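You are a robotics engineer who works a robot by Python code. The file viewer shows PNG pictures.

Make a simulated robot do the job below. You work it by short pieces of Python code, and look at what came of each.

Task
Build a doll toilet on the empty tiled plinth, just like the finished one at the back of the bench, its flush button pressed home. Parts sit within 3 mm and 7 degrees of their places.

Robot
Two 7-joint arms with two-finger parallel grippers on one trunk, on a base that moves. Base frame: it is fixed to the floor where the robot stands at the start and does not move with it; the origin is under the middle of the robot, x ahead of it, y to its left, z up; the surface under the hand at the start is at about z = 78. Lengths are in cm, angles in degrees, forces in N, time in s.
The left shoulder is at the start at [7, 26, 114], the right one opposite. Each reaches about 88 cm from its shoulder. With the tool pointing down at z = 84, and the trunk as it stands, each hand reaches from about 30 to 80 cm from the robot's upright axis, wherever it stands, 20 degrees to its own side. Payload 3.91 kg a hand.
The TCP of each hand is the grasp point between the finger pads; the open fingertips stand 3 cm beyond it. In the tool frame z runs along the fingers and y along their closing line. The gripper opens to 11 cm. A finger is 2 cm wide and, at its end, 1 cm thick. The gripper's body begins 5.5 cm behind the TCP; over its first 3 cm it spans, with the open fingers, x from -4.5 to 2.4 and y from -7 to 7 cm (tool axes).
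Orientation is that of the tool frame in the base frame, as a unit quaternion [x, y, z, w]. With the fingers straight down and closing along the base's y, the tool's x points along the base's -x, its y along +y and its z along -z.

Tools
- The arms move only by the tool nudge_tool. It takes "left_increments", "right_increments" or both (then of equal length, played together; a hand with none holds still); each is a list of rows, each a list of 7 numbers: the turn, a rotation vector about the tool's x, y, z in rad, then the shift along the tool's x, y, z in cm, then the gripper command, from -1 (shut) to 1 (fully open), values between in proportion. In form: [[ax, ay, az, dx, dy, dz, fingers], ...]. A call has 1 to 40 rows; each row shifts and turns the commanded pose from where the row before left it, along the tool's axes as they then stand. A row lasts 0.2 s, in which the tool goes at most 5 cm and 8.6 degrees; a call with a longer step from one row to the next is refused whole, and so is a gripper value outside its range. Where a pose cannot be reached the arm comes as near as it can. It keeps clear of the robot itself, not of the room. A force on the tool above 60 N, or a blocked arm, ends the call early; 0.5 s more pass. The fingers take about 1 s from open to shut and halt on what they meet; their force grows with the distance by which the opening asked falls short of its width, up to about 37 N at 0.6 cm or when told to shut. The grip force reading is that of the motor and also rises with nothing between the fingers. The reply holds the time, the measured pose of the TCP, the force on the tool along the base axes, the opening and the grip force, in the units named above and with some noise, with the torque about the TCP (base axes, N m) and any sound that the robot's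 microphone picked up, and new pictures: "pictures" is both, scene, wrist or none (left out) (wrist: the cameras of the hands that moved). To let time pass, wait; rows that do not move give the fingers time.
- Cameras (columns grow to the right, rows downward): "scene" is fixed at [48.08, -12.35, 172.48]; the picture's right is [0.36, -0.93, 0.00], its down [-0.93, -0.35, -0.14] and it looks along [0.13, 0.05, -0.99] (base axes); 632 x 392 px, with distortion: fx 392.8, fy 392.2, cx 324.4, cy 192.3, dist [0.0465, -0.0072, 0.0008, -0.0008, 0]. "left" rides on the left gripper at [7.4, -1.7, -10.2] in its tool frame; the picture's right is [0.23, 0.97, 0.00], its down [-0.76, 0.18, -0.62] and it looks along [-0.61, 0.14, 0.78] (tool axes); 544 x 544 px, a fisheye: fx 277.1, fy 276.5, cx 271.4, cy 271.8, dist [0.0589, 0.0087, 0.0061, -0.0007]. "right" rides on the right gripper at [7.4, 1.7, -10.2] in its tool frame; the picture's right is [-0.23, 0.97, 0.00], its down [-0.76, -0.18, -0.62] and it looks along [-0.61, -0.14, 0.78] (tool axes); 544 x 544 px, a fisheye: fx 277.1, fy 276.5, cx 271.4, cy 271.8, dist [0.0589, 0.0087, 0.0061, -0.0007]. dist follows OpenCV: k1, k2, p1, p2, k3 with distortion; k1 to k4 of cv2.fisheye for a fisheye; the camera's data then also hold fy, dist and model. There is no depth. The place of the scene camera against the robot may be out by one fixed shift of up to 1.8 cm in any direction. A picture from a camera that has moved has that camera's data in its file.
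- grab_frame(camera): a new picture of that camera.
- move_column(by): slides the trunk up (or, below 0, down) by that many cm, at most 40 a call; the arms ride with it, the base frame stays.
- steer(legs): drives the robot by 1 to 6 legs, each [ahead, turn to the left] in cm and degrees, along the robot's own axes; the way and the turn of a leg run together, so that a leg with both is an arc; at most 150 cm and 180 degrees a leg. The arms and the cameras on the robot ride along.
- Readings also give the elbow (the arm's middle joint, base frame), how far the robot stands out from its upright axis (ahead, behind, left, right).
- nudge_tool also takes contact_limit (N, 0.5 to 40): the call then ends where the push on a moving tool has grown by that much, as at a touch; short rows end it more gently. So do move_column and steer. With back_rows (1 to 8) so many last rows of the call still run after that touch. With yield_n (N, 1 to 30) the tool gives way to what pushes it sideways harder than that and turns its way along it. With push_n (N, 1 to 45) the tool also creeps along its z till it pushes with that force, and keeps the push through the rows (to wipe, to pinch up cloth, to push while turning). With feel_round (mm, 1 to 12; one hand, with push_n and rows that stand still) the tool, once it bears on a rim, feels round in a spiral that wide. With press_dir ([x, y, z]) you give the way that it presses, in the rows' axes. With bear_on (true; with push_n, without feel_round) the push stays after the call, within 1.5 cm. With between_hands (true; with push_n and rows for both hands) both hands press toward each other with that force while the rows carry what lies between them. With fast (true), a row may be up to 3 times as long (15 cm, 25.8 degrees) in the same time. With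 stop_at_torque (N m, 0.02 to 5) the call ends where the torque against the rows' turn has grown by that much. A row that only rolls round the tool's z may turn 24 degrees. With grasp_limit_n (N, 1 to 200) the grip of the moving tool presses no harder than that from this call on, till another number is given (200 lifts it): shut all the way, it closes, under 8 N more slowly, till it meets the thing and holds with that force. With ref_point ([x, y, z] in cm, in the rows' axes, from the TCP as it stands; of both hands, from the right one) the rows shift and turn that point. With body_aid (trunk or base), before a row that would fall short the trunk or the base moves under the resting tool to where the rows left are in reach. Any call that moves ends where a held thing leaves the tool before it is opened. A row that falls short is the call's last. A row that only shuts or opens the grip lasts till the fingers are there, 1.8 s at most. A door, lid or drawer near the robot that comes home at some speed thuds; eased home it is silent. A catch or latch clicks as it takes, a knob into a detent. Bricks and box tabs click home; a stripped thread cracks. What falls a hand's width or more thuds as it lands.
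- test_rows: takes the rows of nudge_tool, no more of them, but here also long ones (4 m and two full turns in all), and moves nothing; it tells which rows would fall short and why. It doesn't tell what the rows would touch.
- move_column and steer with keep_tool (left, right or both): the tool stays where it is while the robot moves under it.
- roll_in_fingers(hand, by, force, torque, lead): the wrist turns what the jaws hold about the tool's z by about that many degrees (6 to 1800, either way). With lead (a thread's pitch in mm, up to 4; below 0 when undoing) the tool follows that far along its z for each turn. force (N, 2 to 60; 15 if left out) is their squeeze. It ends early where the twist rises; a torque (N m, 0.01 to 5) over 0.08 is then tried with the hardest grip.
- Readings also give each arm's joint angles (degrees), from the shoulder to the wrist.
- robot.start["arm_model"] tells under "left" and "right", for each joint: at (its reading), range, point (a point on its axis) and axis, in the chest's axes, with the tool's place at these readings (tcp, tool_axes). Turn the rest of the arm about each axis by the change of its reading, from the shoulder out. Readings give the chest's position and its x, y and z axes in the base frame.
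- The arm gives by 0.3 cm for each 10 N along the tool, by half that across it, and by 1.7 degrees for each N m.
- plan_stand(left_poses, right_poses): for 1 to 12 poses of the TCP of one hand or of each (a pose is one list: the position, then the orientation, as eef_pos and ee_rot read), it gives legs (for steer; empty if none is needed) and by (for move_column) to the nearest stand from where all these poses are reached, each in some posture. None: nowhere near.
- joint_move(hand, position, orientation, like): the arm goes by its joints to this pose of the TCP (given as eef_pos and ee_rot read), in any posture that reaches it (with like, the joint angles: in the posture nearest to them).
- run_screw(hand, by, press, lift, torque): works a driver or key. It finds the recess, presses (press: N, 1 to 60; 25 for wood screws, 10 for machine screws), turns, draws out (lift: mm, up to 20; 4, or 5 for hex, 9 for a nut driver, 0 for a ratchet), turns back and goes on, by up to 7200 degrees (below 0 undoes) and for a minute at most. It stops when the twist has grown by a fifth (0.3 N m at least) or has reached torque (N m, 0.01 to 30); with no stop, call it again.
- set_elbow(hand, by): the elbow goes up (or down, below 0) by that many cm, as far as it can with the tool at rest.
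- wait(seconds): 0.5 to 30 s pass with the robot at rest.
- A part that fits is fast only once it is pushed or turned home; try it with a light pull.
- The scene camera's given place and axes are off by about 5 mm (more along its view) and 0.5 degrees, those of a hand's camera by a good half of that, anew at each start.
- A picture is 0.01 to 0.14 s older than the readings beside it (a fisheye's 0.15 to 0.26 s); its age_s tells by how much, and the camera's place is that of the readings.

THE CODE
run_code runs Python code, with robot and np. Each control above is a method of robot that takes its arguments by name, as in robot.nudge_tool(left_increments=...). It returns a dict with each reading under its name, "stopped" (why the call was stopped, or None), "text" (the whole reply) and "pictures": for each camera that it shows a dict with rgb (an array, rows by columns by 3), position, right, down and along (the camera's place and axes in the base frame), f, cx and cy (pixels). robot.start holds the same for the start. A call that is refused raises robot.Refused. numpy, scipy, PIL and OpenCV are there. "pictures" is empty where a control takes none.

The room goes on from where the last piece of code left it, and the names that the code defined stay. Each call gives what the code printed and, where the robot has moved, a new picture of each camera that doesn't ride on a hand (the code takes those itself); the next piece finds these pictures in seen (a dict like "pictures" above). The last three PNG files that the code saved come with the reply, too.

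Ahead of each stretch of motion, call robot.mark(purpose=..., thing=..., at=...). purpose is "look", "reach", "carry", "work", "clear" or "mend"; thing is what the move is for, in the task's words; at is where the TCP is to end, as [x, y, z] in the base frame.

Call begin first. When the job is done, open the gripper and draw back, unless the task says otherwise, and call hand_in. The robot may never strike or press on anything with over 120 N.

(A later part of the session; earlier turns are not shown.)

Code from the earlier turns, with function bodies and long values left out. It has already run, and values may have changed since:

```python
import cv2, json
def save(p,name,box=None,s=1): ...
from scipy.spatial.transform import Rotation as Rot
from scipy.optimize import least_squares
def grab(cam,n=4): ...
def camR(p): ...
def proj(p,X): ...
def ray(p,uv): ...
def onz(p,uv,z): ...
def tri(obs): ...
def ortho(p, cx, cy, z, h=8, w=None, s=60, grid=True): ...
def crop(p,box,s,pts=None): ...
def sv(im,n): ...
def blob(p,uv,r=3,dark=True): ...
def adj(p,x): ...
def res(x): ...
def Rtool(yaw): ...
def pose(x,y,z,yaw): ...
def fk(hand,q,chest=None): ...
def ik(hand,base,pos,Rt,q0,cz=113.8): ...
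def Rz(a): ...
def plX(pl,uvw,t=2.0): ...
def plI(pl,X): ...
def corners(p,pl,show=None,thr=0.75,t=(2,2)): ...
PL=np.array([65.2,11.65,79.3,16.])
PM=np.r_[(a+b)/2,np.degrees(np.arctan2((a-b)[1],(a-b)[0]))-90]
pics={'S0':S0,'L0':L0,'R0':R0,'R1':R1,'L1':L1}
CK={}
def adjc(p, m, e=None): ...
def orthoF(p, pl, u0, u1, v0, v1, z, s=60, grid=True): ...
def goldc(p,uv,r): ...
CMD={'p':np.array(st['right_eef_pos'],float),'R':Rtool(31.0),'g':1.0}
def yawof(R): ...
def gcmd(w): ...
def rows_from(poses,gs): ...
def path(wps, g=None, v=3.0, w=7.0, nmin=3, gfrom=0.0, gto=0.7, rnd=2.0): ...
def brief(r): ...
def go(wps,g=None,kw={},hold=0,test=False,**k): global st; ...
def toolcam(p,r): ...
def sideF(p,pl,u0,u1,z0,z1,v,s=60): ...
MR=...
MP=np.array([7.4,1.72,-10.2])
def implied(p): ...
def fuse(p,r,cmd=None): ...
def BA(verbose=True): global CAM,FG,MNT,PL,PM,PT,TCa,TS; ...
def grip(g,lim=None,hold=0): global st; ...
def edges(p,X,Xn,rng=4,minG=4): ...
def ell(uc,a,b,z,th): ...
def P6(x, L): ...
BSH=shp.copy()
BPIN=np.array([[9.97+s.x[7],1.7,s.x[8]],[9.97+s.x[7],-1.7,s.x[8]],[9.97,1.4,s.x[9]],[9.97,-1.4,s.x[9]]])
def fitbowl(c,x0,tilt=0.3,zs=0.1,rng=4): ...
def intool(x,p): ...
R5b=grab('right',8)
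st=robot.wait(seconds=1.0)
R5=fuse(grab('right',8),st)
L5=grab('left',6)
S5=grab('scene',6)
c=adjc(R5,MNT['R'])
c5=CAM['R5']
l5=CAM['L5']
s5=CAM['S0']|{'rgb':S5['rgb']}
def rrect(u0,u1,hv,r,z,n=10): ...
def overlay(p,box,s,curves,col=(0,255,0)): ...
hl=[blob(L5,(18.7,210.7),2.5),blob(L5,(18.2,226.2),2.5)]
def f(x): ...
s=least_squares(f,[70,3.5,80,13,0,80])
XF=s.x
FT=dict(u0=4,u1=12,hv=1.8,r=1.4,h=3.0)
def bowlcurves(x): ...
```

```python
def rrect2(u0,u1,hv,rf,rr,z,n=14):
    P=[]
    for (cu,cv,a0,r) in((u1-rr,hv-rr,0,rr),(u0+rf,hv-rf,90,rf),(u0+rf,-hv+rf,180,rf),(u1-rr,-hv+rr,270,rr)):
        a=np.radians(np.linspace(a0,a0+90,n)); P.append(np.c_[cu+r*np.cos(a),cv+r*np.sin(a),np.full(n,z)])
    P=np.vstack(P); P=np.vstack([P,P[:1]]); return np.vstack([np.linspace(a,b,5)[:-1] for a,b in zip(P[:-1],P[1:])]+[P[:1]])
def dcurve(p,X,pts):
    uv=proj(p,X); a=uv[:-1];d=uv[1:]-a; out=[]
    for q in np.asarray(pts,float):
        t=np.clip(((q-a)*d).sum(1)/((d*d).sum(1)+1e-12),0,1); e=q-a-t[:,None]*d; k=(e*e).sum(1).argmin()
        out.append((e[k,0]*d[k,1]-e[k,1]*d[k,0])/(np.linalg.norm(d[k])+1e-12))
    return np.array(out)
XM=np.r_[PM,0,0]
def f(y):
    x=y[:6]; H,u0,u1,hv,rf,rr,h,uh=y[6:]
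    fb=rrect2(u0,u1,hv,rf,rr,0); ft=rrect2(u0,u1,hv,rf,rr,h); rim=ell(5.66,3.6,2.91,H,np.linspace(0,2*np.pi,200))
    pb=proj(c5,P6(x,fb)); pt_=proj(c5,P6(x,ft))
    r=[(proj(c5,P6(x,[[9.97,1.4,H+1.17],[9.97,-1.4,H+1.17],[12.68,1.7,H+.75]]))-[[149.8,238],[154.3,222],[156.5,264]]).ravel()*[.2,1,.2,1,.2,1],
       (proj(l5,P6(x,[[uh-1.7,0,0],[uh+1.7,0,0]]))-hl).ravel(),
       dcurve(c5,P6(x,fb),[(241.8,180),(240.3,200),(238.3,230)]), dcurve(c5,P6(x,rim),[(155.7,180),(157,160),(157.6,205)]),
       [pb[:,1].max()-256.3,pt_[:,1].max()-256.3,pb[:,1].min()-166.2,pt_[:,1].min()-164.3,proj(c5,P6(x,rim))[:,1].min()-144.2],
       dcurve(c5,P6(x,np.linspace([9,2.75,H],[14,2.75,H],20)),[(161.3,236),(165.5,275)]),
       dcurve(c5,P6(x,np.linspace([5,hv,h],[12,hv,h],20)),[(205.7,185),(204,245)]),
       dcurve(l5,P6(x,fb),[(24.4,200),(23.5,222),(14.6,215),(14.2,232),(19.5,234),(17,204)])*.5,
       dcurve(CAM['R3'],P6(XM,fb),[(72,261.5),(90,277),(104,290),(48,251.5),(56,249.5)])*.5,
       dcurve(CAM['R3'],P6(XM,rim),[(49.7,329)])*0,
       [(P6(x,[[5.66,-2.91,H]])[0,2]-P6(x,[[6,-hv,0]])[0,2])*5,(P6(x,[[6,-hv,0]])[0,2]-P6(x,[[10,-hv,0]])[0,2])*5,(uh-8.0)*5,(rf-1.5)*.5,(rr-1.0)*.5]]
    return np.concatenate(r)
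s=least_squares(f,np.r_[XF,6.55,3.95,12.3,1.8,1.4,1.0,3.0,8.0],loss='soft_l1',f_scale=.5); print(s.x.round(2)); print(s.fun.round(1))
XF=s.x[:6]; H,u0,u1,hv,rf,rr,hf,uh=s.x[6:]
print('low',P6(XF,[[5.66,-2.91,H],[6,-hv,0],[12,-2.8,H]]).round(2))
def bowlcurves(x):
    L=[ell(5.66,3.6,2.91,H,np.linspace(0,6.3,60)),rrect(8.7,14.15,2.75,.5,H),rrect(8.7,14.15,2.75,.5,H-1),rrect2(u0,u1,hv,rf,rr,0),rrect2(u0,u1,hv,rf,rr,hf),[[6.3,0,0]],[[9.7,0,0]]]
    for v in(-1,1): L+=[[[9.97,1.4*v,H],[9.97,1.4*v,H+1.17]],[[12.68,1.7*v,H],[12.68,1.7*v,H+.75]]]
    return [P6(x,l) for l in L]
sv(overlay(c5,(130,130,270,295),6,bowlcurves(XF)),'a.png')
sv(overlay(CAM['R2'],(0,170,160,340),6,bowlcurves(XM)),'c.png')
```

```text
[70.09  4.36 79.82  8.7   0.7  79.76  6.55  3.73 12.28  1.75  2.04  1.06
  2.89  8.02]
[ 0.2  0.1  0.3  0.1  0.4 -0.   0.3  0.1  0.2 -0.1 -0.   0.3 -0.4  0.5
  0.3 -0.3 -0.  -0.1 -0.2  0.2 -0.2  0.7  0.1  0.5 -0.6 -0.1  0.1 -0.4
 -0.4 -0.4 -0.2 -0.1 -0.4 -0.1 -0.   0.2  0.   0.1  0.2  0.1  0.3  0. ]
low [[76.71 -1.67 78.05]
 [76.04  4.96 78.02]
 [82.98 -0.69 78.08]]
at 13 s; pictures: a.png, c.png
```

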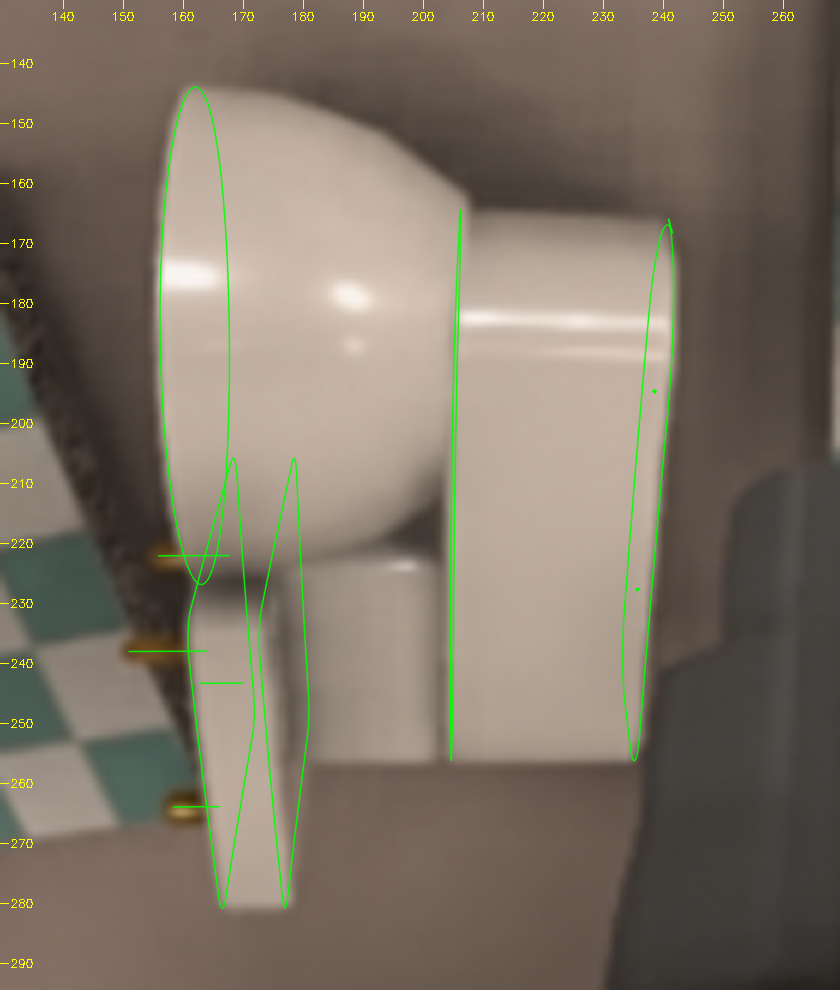

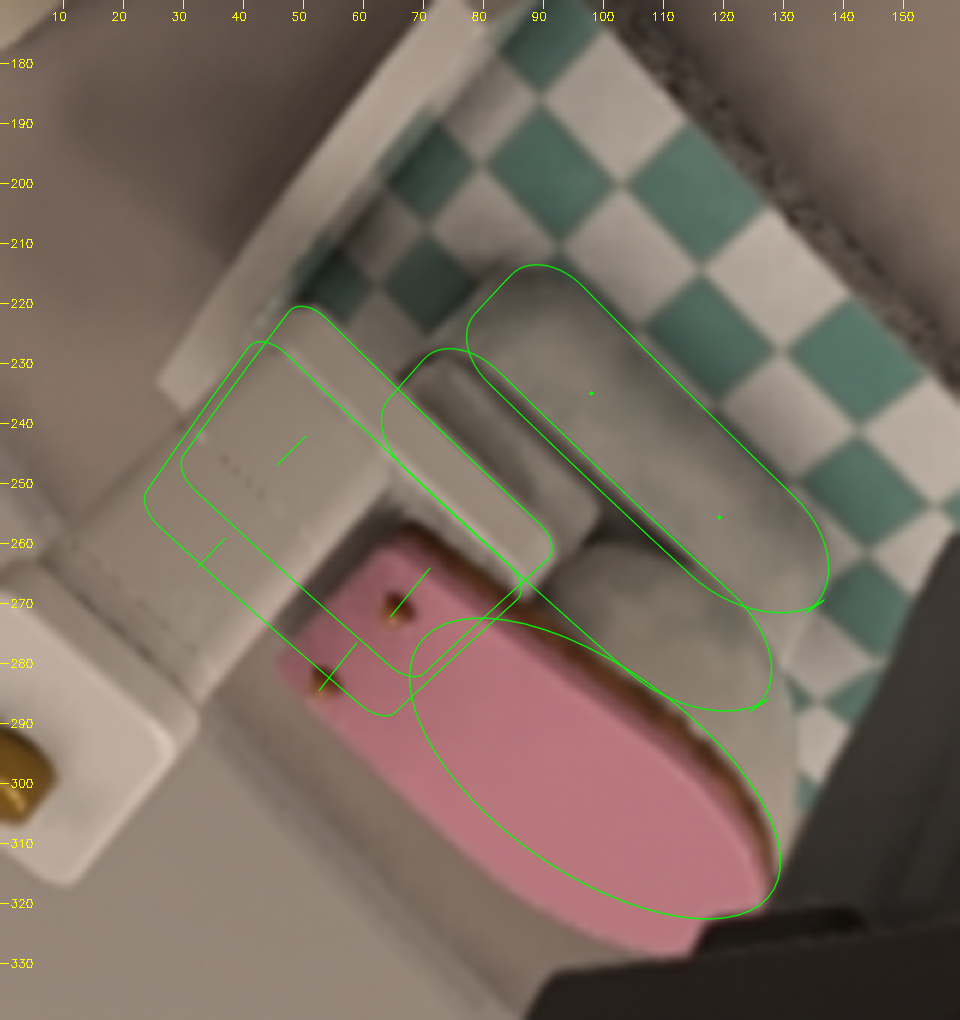

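```python
def path6(wps,g=None,v=3.0,w=7.0,nmin=3,gfrom=0.0,gto=0.7,rnd=2.0,start=None):
    s0=start or (CMD['p'],CMD['R'],CMD['g'])
    Ps=np.array([s0[0]]+[np.asarray(a[0],float) for a in wps]); Rs=[s0[1]]+[a[1] for a in wps]
    seg=np.array([max(np.linalg.norm(Ps[i+1]-Ps[i]),np.degrees((Rs[i].inv()*Rs[i+1]).magnitude())*v/w,1e-4) for i in range(len(wps))])
    cs=np.r_[0,np.cumsum(seg)]; ss=np.linspace(0,cs[-1],600)
    from scipy.spatial.transform import Slerp
    Qd=Slerp(cs,Rot.concatenate(Rs))(np.clip(ss,0,cs[-1])).as_quat()
    for i in range(1,600):
        if Qd[i]@Qd[i-1]<0: Qd[i]*=-1
    D=np.c_[np.stack([np.interp(ss,cs,Ps[:,k]) for k in range(3)],1),Qd]
    if len(wps)>1 and rnd>0:
        h=max(1,min(int(rnd/cs[-1]*600),290)); Dp=np.r_[2*D[0]-D[h:0:-1],D,2*D[-1]-D[-2:-h-2:-1]]
        ker=np.ones(2*h+1)/(2*h+1); D=np.stack([np.convolve(Dp[:,k],ker,'valid') for k in range(7)],1)
    n=max(nmin,int(np.ceil(cs[-1]/v))+3)
    vel=np.minimum(np.minimum(np.arange(n)+.6,n-np.arange(n)-.6),3.); f=np.cumsum(vel)/vel.sum()
    Q=np.stack([np.interp(f*cs[-1],ss,D[:,k]) for k in range(7)],1)
    g1=s0[2] if g is None else g
    gs=s0[2]+(g1-s0[2])*np.clip(((np.arange(n)+1)/n-gfrom)/(gto-gfrom),0,1)
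    poses=[(q[:3],Rot.from_quat(q[3:])) for q in Q]
    p,R=s0[:2]; rows=[]
    for (p2,R2),gg in zip(poses,gs):
        rows.append([float(t) for t in np.r_[(R.inv()*R2).as_rotvec(),R.inv().apply(p2-p),gg]]); p,R=p2,R2
    return rows,poses,g1
def resync():
    p=robot.grab_frame(camera='right')['pictures']['right']; q=fuse(p,st); CMD.update(p=q['tp'].copy(),R=q['tR'],yaw=yawof(q['tR']))
def go6(wps,g=None,kw={},hold=0,test=False,**k):
    global st
    rows,poses,g1=path6(wps,g,**k); rows+=[[0,0,0,0,0,0,g1]]*hold
    if test: print(len(rows),robot.test_rows(right_increments=rows)['text']); return
    st=robot.nudge_tool(right_increments=rows,**kw)
    p,R=poses[-1]; CMD.update(p=p.copy(),R=R,yaw=yawof(R),g=g1); brief(st)
    print('  meas-cmd',(np.array(st['right_eef_pos'])-p).round(2),np.degrees((Rot.from_quat(st['right_ee_rot'])*R.inv()).as_rotvec()).round(2))
    if st['stopped']: resync()
    return st
def fuse(p,r,cmd=None):
    p1,R1_=implied(p); p2,R2_=np.array(r['right_eef_pos']),Rot.from_quat(r['right_ee_rot'])
    ps=[p1,p2];Rs=[R1_,R2_]
    if cmd is not None: ps+=[CMD['p']]; Rs+=[CMD['R']]
    pm=np.mean(ps,0); Rm=Rot.concatenate(Rs).mean()
    q=dict(p); q['position']=pm+Rm.apply(MP); q['right'],q['down'],q['along']=MR@Rm.as_matrix().T; q['tp']=pm;q['tR']=Rm
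    return q
def RX(x): return Rot.from_euler('ZYX',x[3:6],degrees=True)
al=np.radians(58); sa,ca=np.sin(al),np.cos(al)
Rtb=Rot.from_matrix(np.array([[0,-ca,sa],[-1,0,0],[0,-sa,-ca]]).T); ptb=np.array([8.02,0,1.1])+2.55*np.array([0,sa,ca])
def toolfor(x): return P6(x,ptb[None])[0],RX(x)*Rtb
pg,Rg=toolfor(XF); zg=Rg.as_matrix()[:,2]; print('grasp',pg.round(2),zg.round(2),'cam',(pg+Rg.apply(MP)).round(1))
def upright(cx,cy,yaw,z=78.1): return np.r_[np.array([cx,cy])-8.02*np.array([np.cos(np.radians(yaw)),np.sin(np.radians(yaw))]),z,yaw,0,0]
q=np.array(st['right_joint angles']); base=(7.7,2.03,31.0)
qg,e=ik('right',base,pg,Rg,np.r_[q[:6],75]); print(qg.round(0),e)
for cx,cy,yw in [(70,-1,108),(70,-1,100),(70,-1,118),(70,-1,128)]:
    ps,Rs_=toolfor(upright(cx,cy,yw)); qs,e=ik('right',base,ps,Rs_,qg); print(ps.round(1),qs.round(0),round(e,2))
    t,Rr,pts=fk('right',qs); print('  elbow,wrist',(Rz(31)@pts[3]+[7.7,2,113.9]).round(0),(Rz(31)@pts[5]+[7.7,2,113.9]).round(0))
    r1,po,_=path6([(pg-7*zg,Rg),(pg,Rg),(pg+[0,0,6],Rg),(ps+[0,0,4],Rs_),(ps,Rs_)],v=4.9,w=8.5)
    print(len(r1),robot.test_rows(right_increments=r1)['text'])
```

```text
grasp [78.35  3.57 82.28] [-0.07  0.36 -0.93] cam [78.3 -7.2 89. ]
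[  94.   45. -115.   77.  -51.   20.   60.] 8.686167674568938e-05
[67.9 -1.7 80.6] [  84.   45. -123.  128.  -66.  -84.    5.] 0.0
  elbow,wrist [ 64. -24. 109.] [53. -7. 91.]
30 right hand would fall short: row 27, 28 (row 27: joint 3, 5 at its end (1 is at the shoulder); short by 0.4 cm and 3.0 degrees; another posture of the arm reaches the last pose; with body_aid the robot looks for a place from which the rows are in reach)
[67.9 -1.4 80.6] [ 61.  56. -97. 128. -25. -90. -49.] 0.0
  elbow,wrist [ 60. -31. 102.] [52. -4. 91.]
29 right hand would fall short: row 26, 27 (row 26: joint 3, 5 at its end (1 is at the shoulder); short by 0.9 cm and 7.0 degrees; another posture of the arm reaches the last pose; with body_aid the robot looks for a place from which the rows are in reach)
[68.1 -2.  80.6] [  91.   31. -144.  130.  -81.  -89.   36.] 1.88
  elbow,wrist [ 65. -15. 112.] [52. -9. 91.]
30 every row is in reach
[68.3 -2.3 80.6] [  67.   68. -119.  126.   30.  -49. -108.] 0.0
  elbow,wrist [ 57. -38. 106.] [ 56. -12.  91.]
31 every row is in reach
at 13 s; pictures: scene
```

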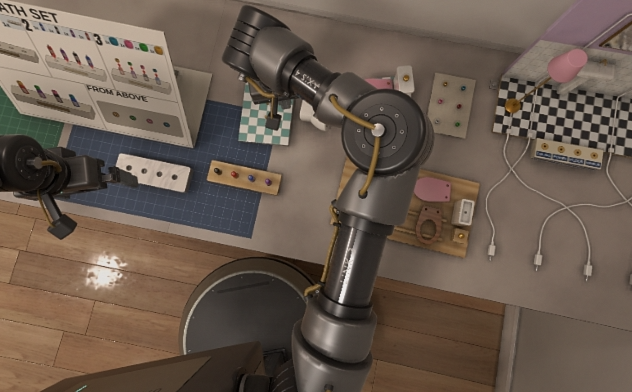

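```python
robot.mark(purpose='mend',thing='fallen toilet bowl',at=list(pg))
go6([(pg-8.5*zg,Rg),(pg-4*zg,Rg)],g=gcmd(10.4),v=2.4,w=7,gto=.6)
R6=fuse(grab('right',8),st,1)
c6=adjc(R6,MNT['R'])
sv(overlay(c6,(60,40,480,400),2.6,bowlcurves(XF)),'a.png')
```

```text
t 16.3 pos [78.63, 2.12, 85.98] yaw 98.3 z-axis [-0.072  0.365] F [-0.4, 0.3, 0.1] M [-0.03, 0.02, 0.0] w 10.43 ff 0.1 q [102.4, 45.9, -122.2, 80.2, -49.2, 24.2, 62.9] stopped None
  >> right joints allow a turn about the tool's z of: [120.0, -240.0]
  meas-cmd [ 0.01  0.   -0.02] [ 0.02  0.27 -0.01]
at 16 s; pictures: scene, a.png
```

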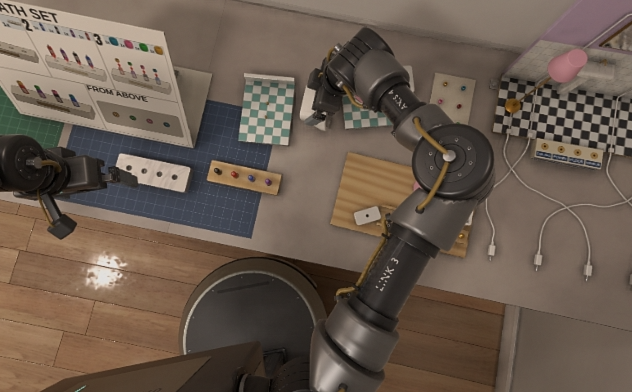

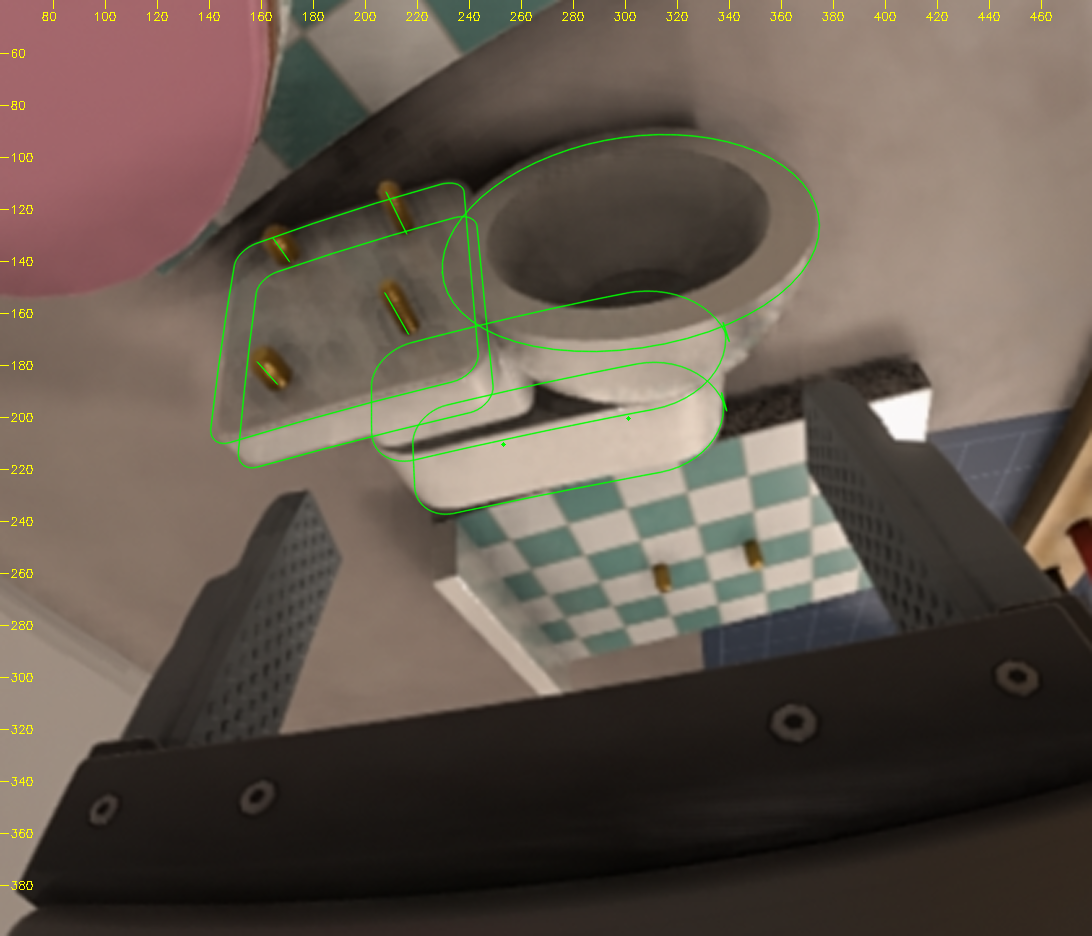

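```python
BSH=np.array([5.66,3.6,2.91,H]); BPIN[:,2]+=H-6.78
pics['R6']=R6
cc=corners(c6,PL,thr=.9); print(len(cc)); 
TH=np.radians(np.linspace(55,305,70))
x6=fitbowl(c6,XF,1.5,.15,4)
print((P6(x6,[[8,0,1.1]])-P6(XF,[[8,0,1.1]])).round(2))
XF2=(XF+x6)/2
pg,Rg=toolfor(XF2); print(pg.round(2))
go6([(pg,Rg)],g=gcmd(10.0),kw={'contact_limit':5},v=1.2,gto=1)
R7=fuse(grab('right',6),st,1); c7=adjc(R7,MNT['R'])
sv(overlay(c7,(60,40,480,400),2.6,bowlcurves(XF2)),'a.png')
```

```text
26
bowl [70.1   4.3  79.53  8.65 -0.21 79.77] rms 0.16 64
[[ 0.01 -0.07 -0.16]]
[78.34  3.54 82.2 ]
t 18.9 pos [78.37, 3.54, 82.1] yaw 98.4 z-axis [-0.063  0.366] F [0.5, 0.6, 0.4] M [-0.01, -0.02, 0.01] w 10.04 ff 0.1 q [97.1, 44.0, -121.1, 78.3, -45.8, 21.4, 63.0] stopped None
  >> right joints allow a turn about the tool's z of: [120.0, -240.0]
  meas-cmd [ 0.03  0.   -0.1 ] [-0.02  0.25 -0.07]
at 19 s; pictures: scene, a.png
```

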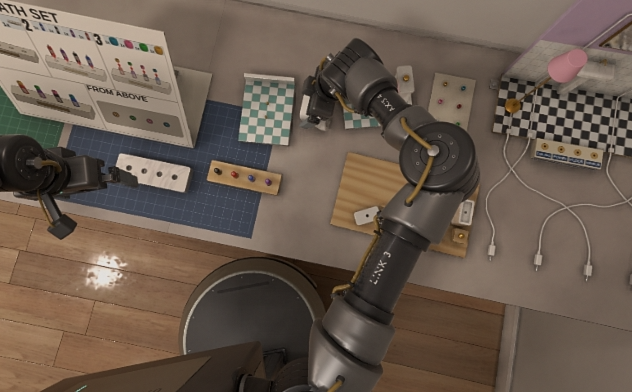

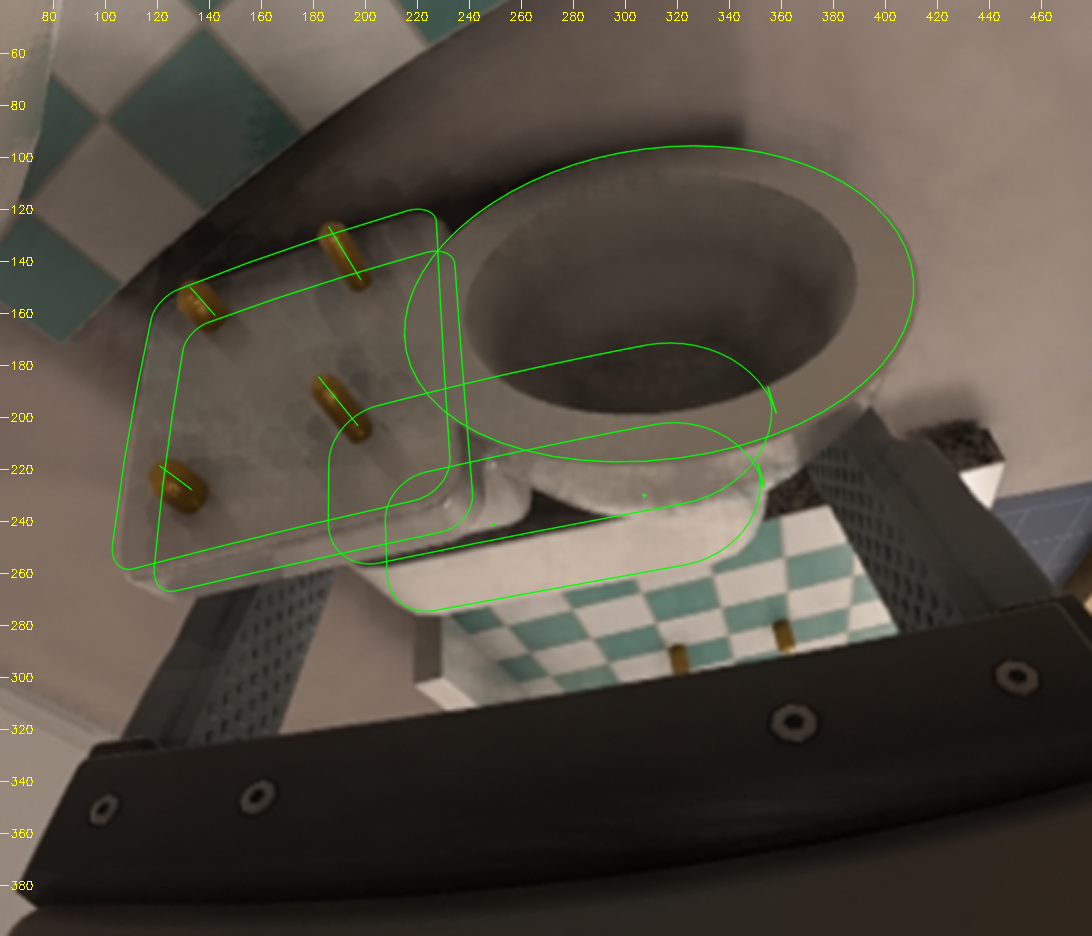

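```python
grip(-1,30,hold=2)
R8=fuse(grab('right',6),st,1); c8=adjc(R8,MNT['R'])
x8=fitbowl(c8,XF2,3,.3,5)
BT=intool(x8,R8); print('tcp in bowl',BT[1].inv().apply(-BT[0]).round(2),'rot err',np.degrees((BT[1].inv()*Rtb.inv()).as_rotvec()).round(1))
sv(overlay(c8,(60,40,480,400),2.6,bowlcurves(x8)),'a.png')
```

```text
t 20.3 pos [78.33, 3.61, 82.36] yaw 98.4 z-axis [-0.063  0.366] F [-1.3, -0.2, -0.1] M [0.02, 0.04, -0.02] w 8.59 ff 29.3 q [97.1, 44.1, -121.1, 78.5, -45.9, 21.4, 63.1] stopped None
  >> right joints allow a turn about the tool's z of: [120.0, -240.0]
bowl [69.98  4.21 79.81  8.99 -0.19 79.54] rms 0.36 64
tcp in bowl [8.17 2.08 2.42] rot err [ 0.2 -0.3 -0.7]
at 20 s; pictures: scene, a.png
```

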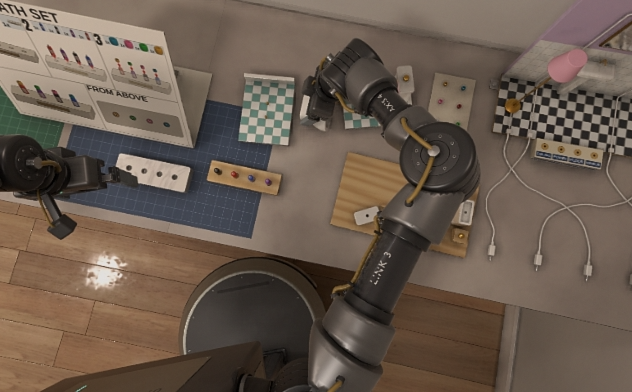

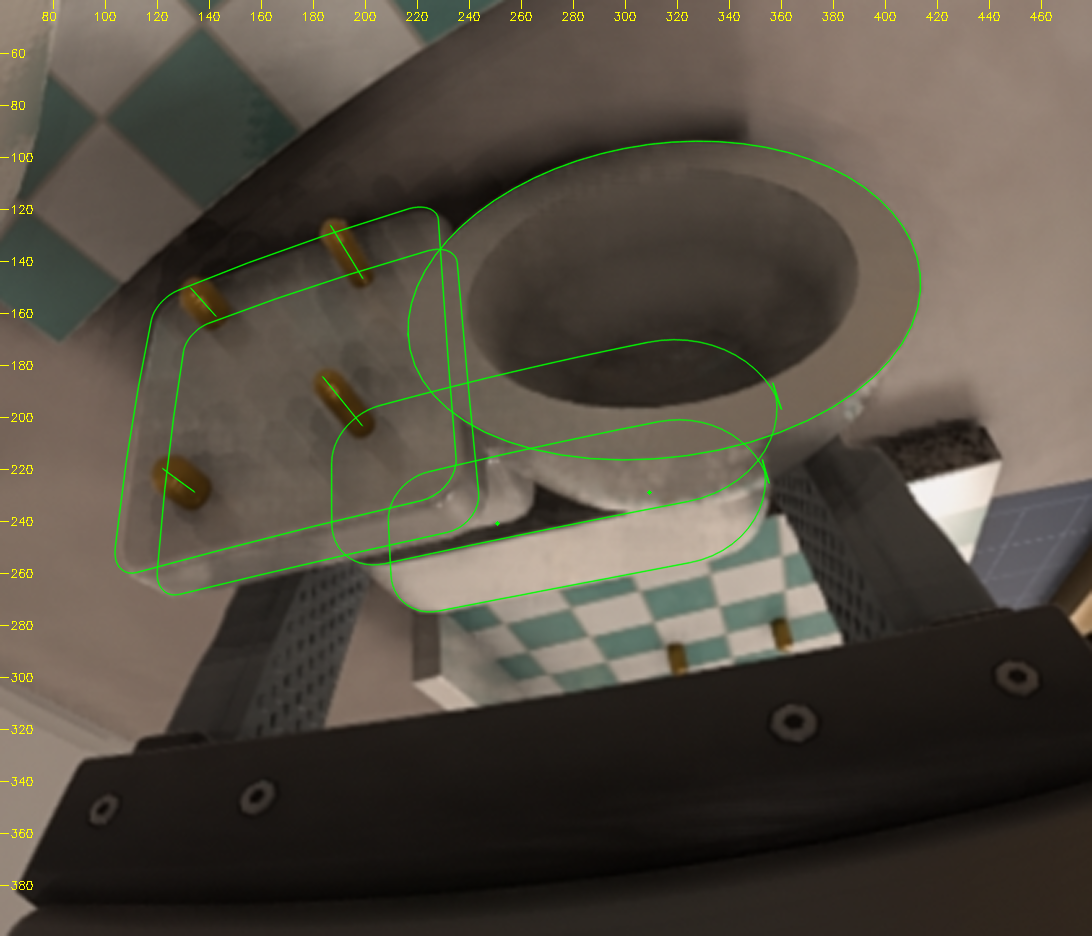

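```python
def boxpts(lo,hi,n=5):
    g=np.stack(np.meshgrid(*[np.linspace(a,b,n) for a,b in zip(lo,hi)],indexing='ij'),-1).reshape(-1,3)
    return g[((g==lo)|(g==hi)).any(1)]
def handpts(w):
    return {'fing':np.vstack([boxpts([-1,w/2,0.5],[1,w/2+1,3]),boxpts([-1,-w/2-1,0.5],[1,-w/2,3]),boxpts([-1,w/2,-5.5],[1,w/2+1.7,0.5]),boxpts([-1,-w/2-1.7,-5.5],[1,-w/2,0.5])]),
            'body':np.vstack([boxpts([-4.5,-7,-8.5],[2.4,7,-5.5],9),boxpts([-5,-5.5,-24],[5,5.5,-8.5],9)]),'cam':boxpts(MP-[1.5,1.8,2.5],MP+[2.2,1.8,1.2])}
def frame(x,y,z,yaw): return np.array([x,y,z,yaw],float)
OBS={'bench':(frame(0,0,0,0),[35,-100,0],[120,100,78.1]),
 'plinth':(PL,[0,-6,-2],[16,6,0]),'wall':(PL,[15.2,-6,0],[16,6,2.2]),'pegs':(PL,[6,-.3,0],[10,.3,.9]),
 'mplinth':(PM,[0,-6,-2],[16,6,0]),'mbowl':(PM,[2,-3,0],[14.2,3,7.5]),'mtank':(PM,[11.2,-3,0],[14.3,3,13.2]),
 'tray':(frame(53,-10.56,78.1,6.9),[0,-32,0],[18,0,.6]),'tlid':(frame(57.9,-18,78.1,35),[-1.6,-2.9,0],[1.6,2.9,1.8]),
 'rack':(frame(54.95,3.53,78.1,9),[0,0,0],[5,17,1.3]),'pens':(frame(54.95,3.53,78.1,9),[1.8,1.7,0],[3.2,15.3,5]),
 'board':(frame(60,23,78.1,9),[0,0,0],[20,45,20])}
def clear(poses,parts,skip=()):
    out={}
    for pn,P in parts.items():
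        for i,(p,R) in enumerate(poses):
            W=R.apply(P)+p
            for on,(fr,lo,hi) in OBS.items():
                if on in skip: continue
                Lc=plI(fr,W); q=np.maximum(np.array(lo)-Lc,Lc-np.array(hi)); d=(np.linalg.norm(np.maximum(q,0),axis=1)+np.minimum(q.max(1),0)).min()
                if d<out.get((pn,on),(9,))[0]: out[pn,on]=(round(float(d),2),i)
    print({k:v for k,v in sorted(out.items(),key=lambda a:a[1]) if v[0]<1.6})
BOWLP=np.vstack([np.vstack(bowlcurves(np.zeros(6)))[::3]])
def toolfor(x): 
    Rt=RX(x)*BT[1].inv(); return x[:3]-Rt.apply(BT[0]),Rt
held=BT[1].apply(BOWLP)+BT[0]
XU=upright(69.3,-0.8,126)
ps,Rs_=toolfor(XU)
wp=[(CMD['p']+[0,0,3.5],CMD['R']),(ps+[0,0,3.5],Rs_),(ps+[0,0,1.0],Rs_)]
rows,poses,_=path6(wp,v=1.6,w=4.5,rnd=1.2)
clear(poses,handpts(8.6)|{'bowl':held}); print(len(rows),robot.test_rows(right_increments=rows)['text'])
clear([(ps,Rs_)],handpts(9.8)|{'bowl':held})
print(ps)
```

```text
{('bowl', 'bench'): (0.2, 0), ('cam', 'mbowl'): (0.47, 0), ('bowl', 'mplinth'): (0.87, 0), ('fing', 'bench'): (0.95, 36)}
37 every row is in reach
{('fing', 'bench'): (-0.06, 0), ('bowl', 'bench'): (0.0, 0), ('body', 'tray'): (0.91, 0), ('fing', 'plinth'): (0.98, 0), ('fing', 'tray'): (1.31, 0), ('body', 'bench'): (1.51, 0)}
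[67.53166821 -1.89784938 80.52117404]
at 20 s; pictures: scene
```

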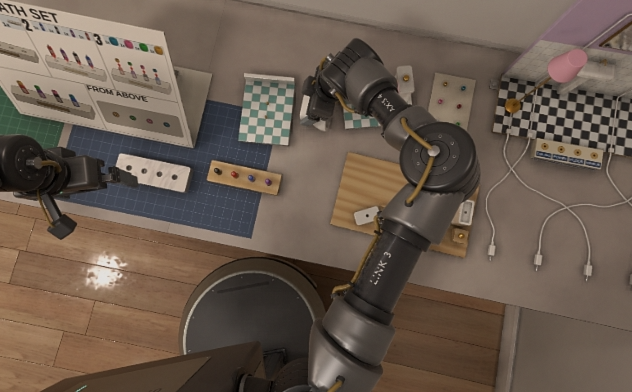

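```python
robot.mark(purpose='mend',thing='fallen toilet bowl',at=list(ps))
go6(wp,v=1.6,w=4.5,rnd=1.2,hold=2); print(st['right_elbow'])
R9=fuse(grab('right',6),st,1); c9=adjc(R9,MNT['R'])
def fromtool(BT,p):
    R=p['tR']*BT[1]; return np.r_[p['tp']+p['tR'].apply(BT[0]),R.as_euler('ZYX',degrees=True)]
xp=fromtool(BT,R9); print(xp.round(2))
sv(overlay(c9,(60,40,480,400),2.6,bowlcurves(xp)),'a.png')
```

```text
t 28.2 pos [67.51, -1.94, 81.44] yaw -145.1 z-axis [0.69  0.488] F [0.0, 0.8, -1.6] M [0.0, 0.02, 0.03] w 8.59 ff 28.7 q [64.3, 66.9, -116.6, 128.6, 32.8, -54.4, -110.3] stopped None
  >> right joints allow a turn about the tool's z of: [280.0, -60.0]
  meas-cmd [-0.02 -0.04 -0.08] [-0.12 -0.08 -0.16]
[57.29, -37.57, 105.27]
[ 7.4010e+01 -7.3400e+00  7.9070e+01  1.2588e+02  6.0000e-02  2.0000e-02]
at 28 s; pictures: scene, a.png
```

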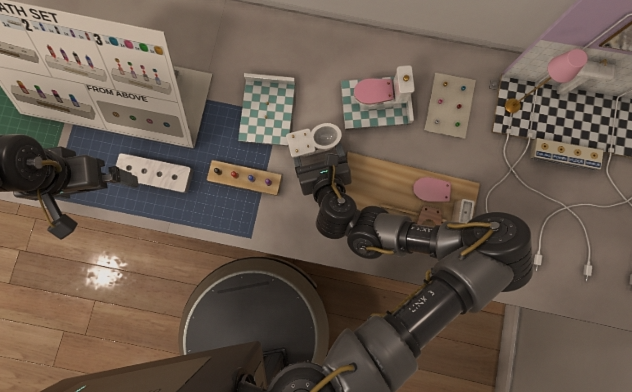

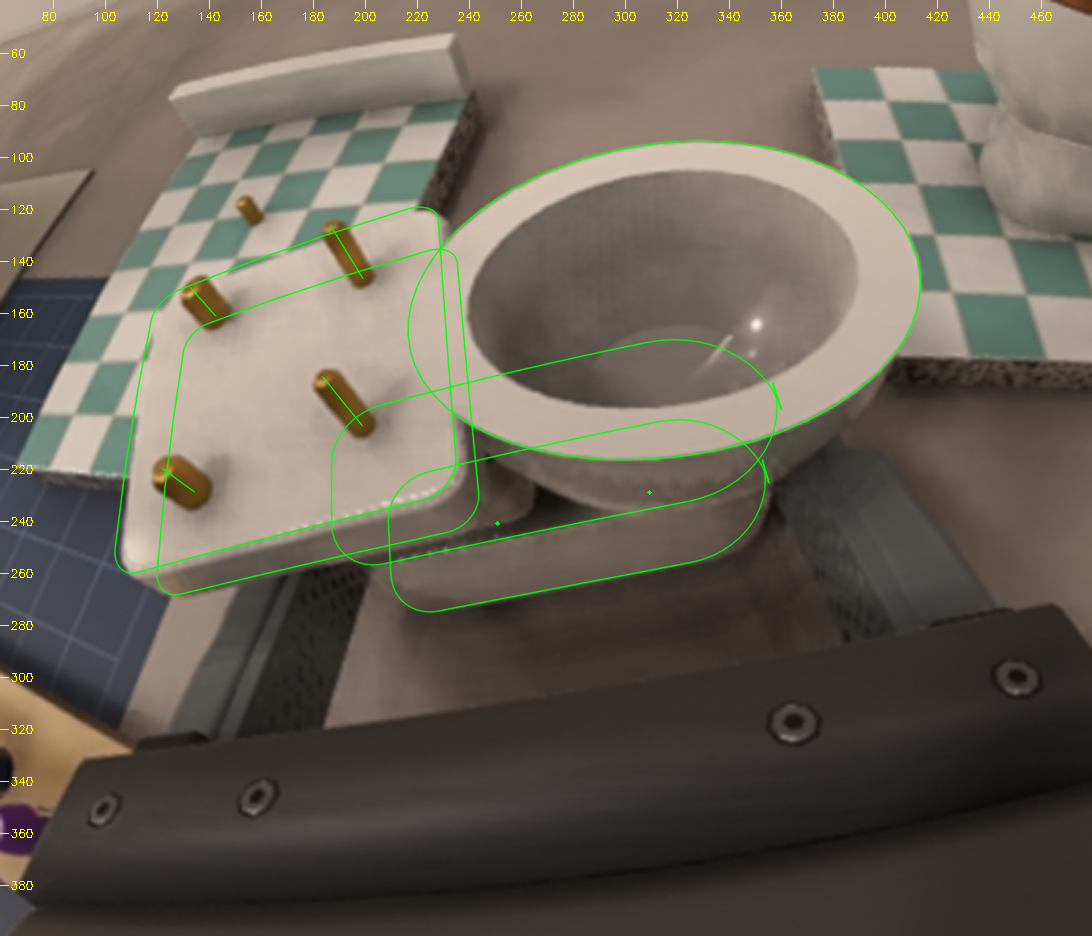

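```python
go6([(CMD['p']-[0,0,1.35],CMD['R'])],kw={'contact_limit':3},v=.25)
R10=fuse(grab('right',6),st); c10=adjc(R10,MNT['R'])
xp=fromtool(BT,R10); print(xp.round(2))
x10=fitbowl(c10,xp,3,.3,4)
sv(overlay(c10,(60,40,480,400),2.6,bowlcurves(xp)),'a.png')
```

```text
t 30.4 pos [67.47, -1.91, 80.54] yaw -145.2 z-axis [0.689 0.49 ] F [-0.7, 1.0, -1.4] M [0.03, 0.06, 0.0] w 8.59 ff 29.1 q [63.6, 65.7, -118.4, 127.1, 36.1, -53.5, -111.8] stopped stopped in row 8 (right hand): the force on the tool changed by as much as was asked; the commanded pose now lies on the row's line, as far along as the tool got
  >> right joints allow a turn about the tool's z of: [280.0, -60.0]
  >> stopped in row 8 (right hand): the force on the tool changed by as much as was asked; the commanded pose now lies on the row's line, as far along as the tool got
  meas-cmd [-0.06 -0.01  0.37] [-0.06  0.05 -0.09]
[ 7.3980e+01 -7.2500e+00  7.8040e+01  1.2591e+02  6.0000e-02  3.0000e-02]
bowl [ 7.3960e+01 -7.2600e+00  7.8030e+01  1.2593e+02 -2.0000e-02  1.6000e-01] rms 0.12 68
at 30 s; pictures: scene, a.png
```

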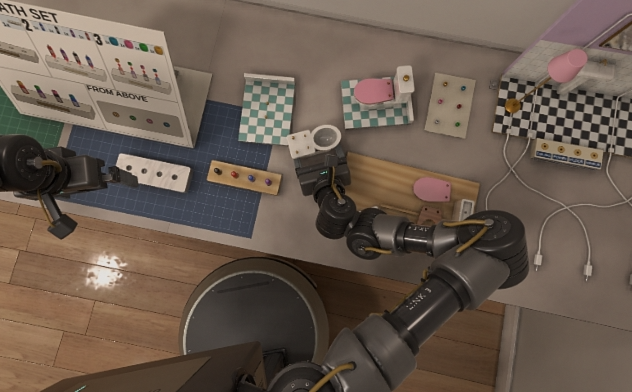

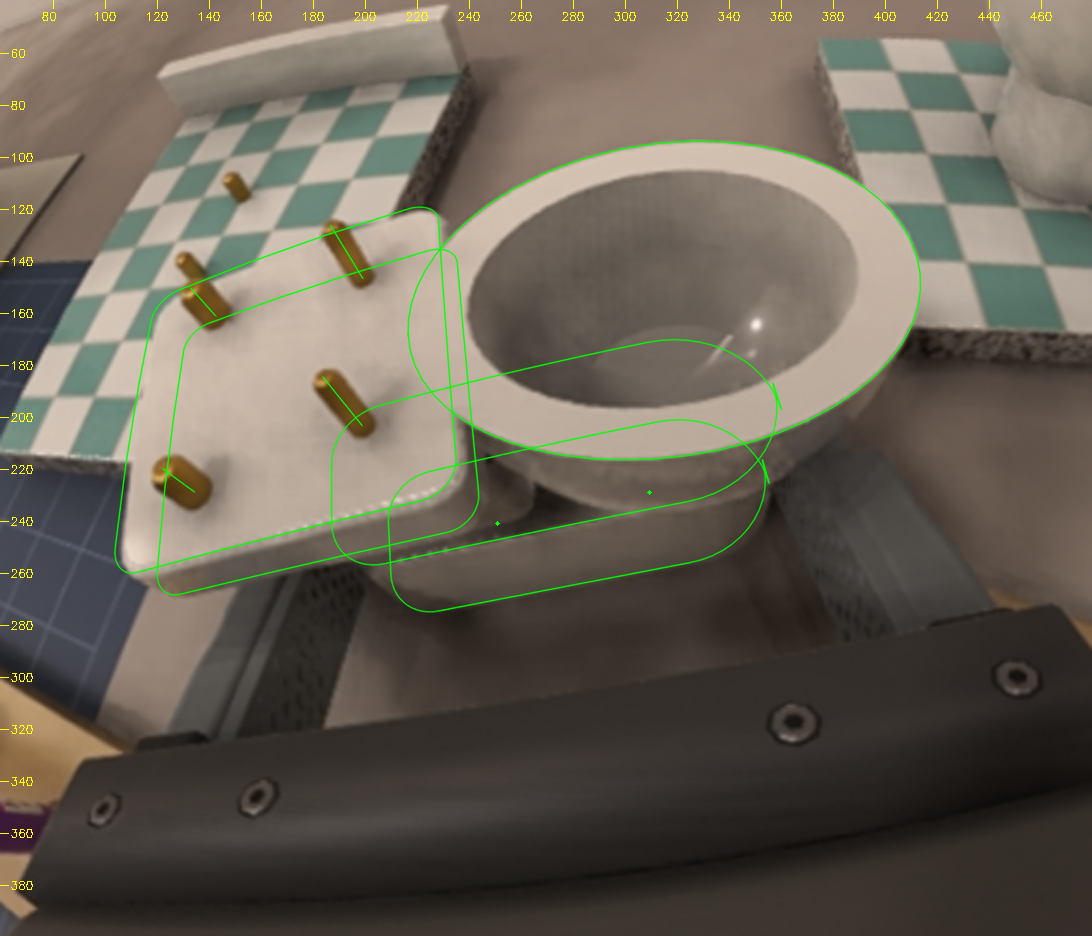

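```python
XB=x10.copy(); XB[4:]=0; fb=XB[:4].copy()
OBS['b_top']=(fb,[2.0,-2.95,4.2],[14.2,2.95,7.8]); OBS['b_foot']=(fb,[3.8,-1.8,0],[12.3,1.8,4.2])
G=plX(fb,[10.35,0,7.1]); Rv=Rtool(fb[3])
zt=CMD['R'].as_matrix()[:,2]
p1=CMD['p']-5.5*zt+[0,0,.3]
from scipy.spatial.transform import Slerp
Rm=Slerp([0,1],Rot.concatenate([CMD['R'],Rv]))(.45)
wp=[(p1,CMD['R']),(np.r_[(p1[:2]*.65+G[:2]*.35),91.5],Rm),(G+[0,0,6.0],Rv),(G+[0,0,4.6],Rv)]
rows,poses,_=path6(wp,g=gcmd(7.6),v=2.4,w=7,rnd=1.5,gfrom=.4,gto=.9,start=(CMD['p'],CMD['R'],gcmd(9.9)))
clear(poses[5:],handpts(9.0)); print(len(rows),robot.test_rows(right_increments=rows)['text'])
clear(poses[:5],handpts(9.9))
```

```text
{('fing', 'b_top'): (-0.62, 0)}
21 every row is in reach
{('fing', 'b_top'): (-0.37, 4), ('fing', 'bench'): (0.16, 0), ('fing', 'b_foot'): (0.58, 1), ('body', 'tray'): (1.13, 0), ('fing', 'tray'): (1.22, 0), ('fing', 'plinth'): (1.34, 0)}
at 30 s; pictures: scene
```

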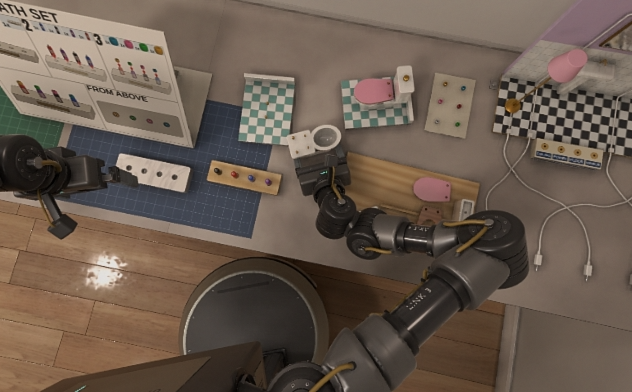

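```python
del OBS['b_top']
OBS['b_deck']=(fb,[8.6,-2.8,5.5],[14.2,2.8,7.8]); OBS['b_rim']=(fb,[2.0,-2.95,5.2],[9,2.95,6.6]); OBS['b_mid']=(fb,[2.6,-2.3,4.1],[12.3,2.3,5.2]);OBS['b_foot']=(fb,[3.7,-1.8,0],[12.3,1.8,4.2])
zh=zt*[1,1,0]; zh/=np.linalg.norm(zh)
p1=CMD['p']-4.5*zt-2.0*zh
wp=[(CMD['p']-2*zt-.3*zh,CMD['R']),(p1,CMD['R']),(np.r_[(p1[:2]*.75+G[:2]*.25),91.0],Rm),(G+[0,0,6.0],Rv),(G+[0,0,4.6],Rv)]
K=dict(g=gcmd(7.6),v=2.2,w=7,rnd=1.2,gfrom=.4,gto=.9)
rows,poses,_=path6(wp,start=(CMD['p'],CMD['R'],gcmd(9.9)),**K)
clear(poses[8:],handpts(9.0));clear(poses[:8],handpts(9.9)); print(len(rows),robot.test_rows(right_increments=rows)['text'])
```

```text
{('fing', 'b_deck'): (0.52, 0)}
{('fing', 'b_deck'): (-0.07, 6), ('fing', 'bench'): (0.09, 0), ('fing', 'b_mid'): (0.45, 1), ('fing', 'b_foot'): (0.48, 0), ('body', 'tray'): (1.06, 0), ('fing', 'b_rim'): (1.09, 1), ('fing', 'tray'): (1.18, 0), ('fing', 'plinth'): (1.29, 0)}
22 right hand would fall short: row 7, 9, 10 (row 7: joint 3, 4 at its end (1 is at the shoulder); short by 0.3 cm and 2.0 degrees; another posture of the arm reaches the last pose; with body_aid the robot looks for a place from which the rows are in reach)
at 30 s; pictures: scene
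```

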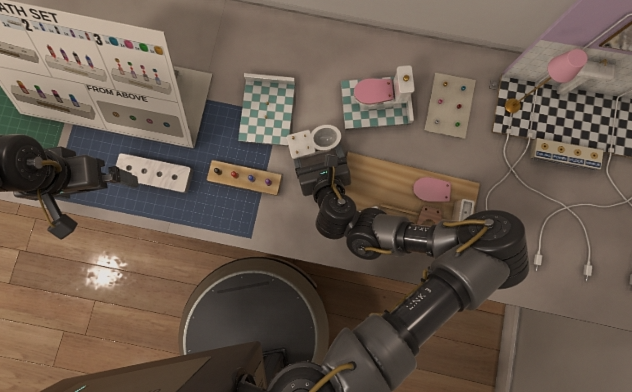

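```python
def tp(u,v,w,a,yw):
    a=np.radians(a); R=Rot.from_euler('z',fb[3],degrees=True)*Rot.from_matrix(np.array([[0,-np.cos(a),np.sin(a)],[-1,0,0],[0,-np.sin(a),-np.cos(a)]]).T)
    R=R*Rot.from_euler('z',yw,degrees=True)
    return plX(fb,[u,v,w])-3*R.as_matrix()[:,2],R
wp=[tp(8.15,2.0,1.9,55,0),tp(8.15,4.2,3.0,47,0),tp(8.2,5.3,6,34,5),tp(8.8,4.8,9.6,20,25),tp(10.2,.6,10.2,2,82),(G+[0,0,4.6],Rv)]
K=dict(g=gcmd(7.6),v=2.0,w=7,rnd=1.0,gfrom=.5,gto=.9)
rows,poses,_=path6(wp,start=(CMD['p'],CMD['R'],gcmd(9.9)),**K)
clear(poses[12:],handpts(8.6));clear(poses[:12],handpts(9.9)); print(len(rows),robot.test_rows(right_increments=rows)['text'])
print(np.degrees((wp[-2][1].inv()*Rv).magnitude()))
```

```text
{}
{('fing', 'bench'): (0.05, 0), ('fing', 'b_mid'): (0.48, 0), ('fing', 'b_foot'): (0.49, 0), ('fing', 'b_deck'): (0.56, 6), ('fing', 'b_rim'): (1.03, 1), ('body', 'tray'): (1.09, 0), ('fing', 'tray'): (1.17, 0), ('fing', 'plinth'): (1.27, 0)}
21 every row is in reach
8.245817075989743
at 30 s; pictures: scene
```

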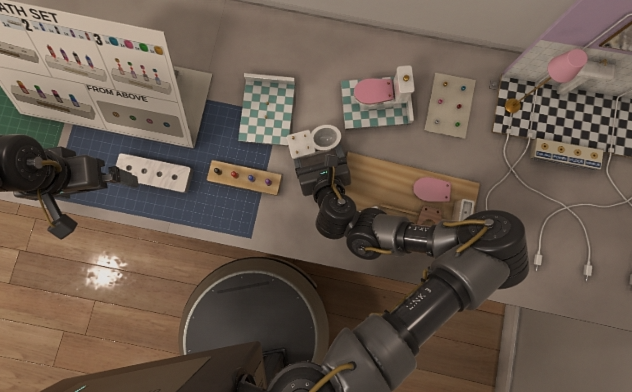

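```python
robot.mark(purpose='mend',thing='toilet bowl',at=list(G))
grip(gcmd(9.9))
go6(wp,**K); print(st['right_elbow'])
R11=fuse(grab('right',8),st,1); c11=adjc(R11,MNT['R'])
x11=fitbowl(c11,XB,1,.2,4)
sv(overlay(c11,(100,0,480,340),3,bowlcurves(x11)),'a.png')
```

```text
t 31.0 pos [67.5, -1.91, 80.54] yaw -145.2 z-axis [0.689 0.49 ] F [0.5, 0.5, 0.0] M [-0.01, -0.03, -0.02] w 9.88 ff 0.1 q [63.7, 65.7, -118.4, 127.0, 36.0, -53.4, -111.6] stopped None
  >> right joints allow a turn about the tool's z of: [280.0, -60.0]
t 35.7 pos [67.97, 1.14, 89.74] yaw 126.0 z-axis [-0.002  0.001] F [0.7, -0.1, 0.4] M [0.0, -0.01, -0.01] w 7.59 ff 0.0 q [111.1, 40.5, -121.1, 106.1, -69.2, 10.6, 58.2] stopped None
  >> right joints allow a turn about the tool's z of: [110.0, -230.0]
  meas-cmd [0.08 0.02 0.01] [0.05 0.1  0.07]
[63.56, -20.75, 123.75]
bowl [ 7.4010e+01 -7.1800e+00  7.7980e+01  1.2568e+02  1.0000e-02 -5.0000e-02] rms 0.07 70
at 36 s; pictures: scene, a.png
```

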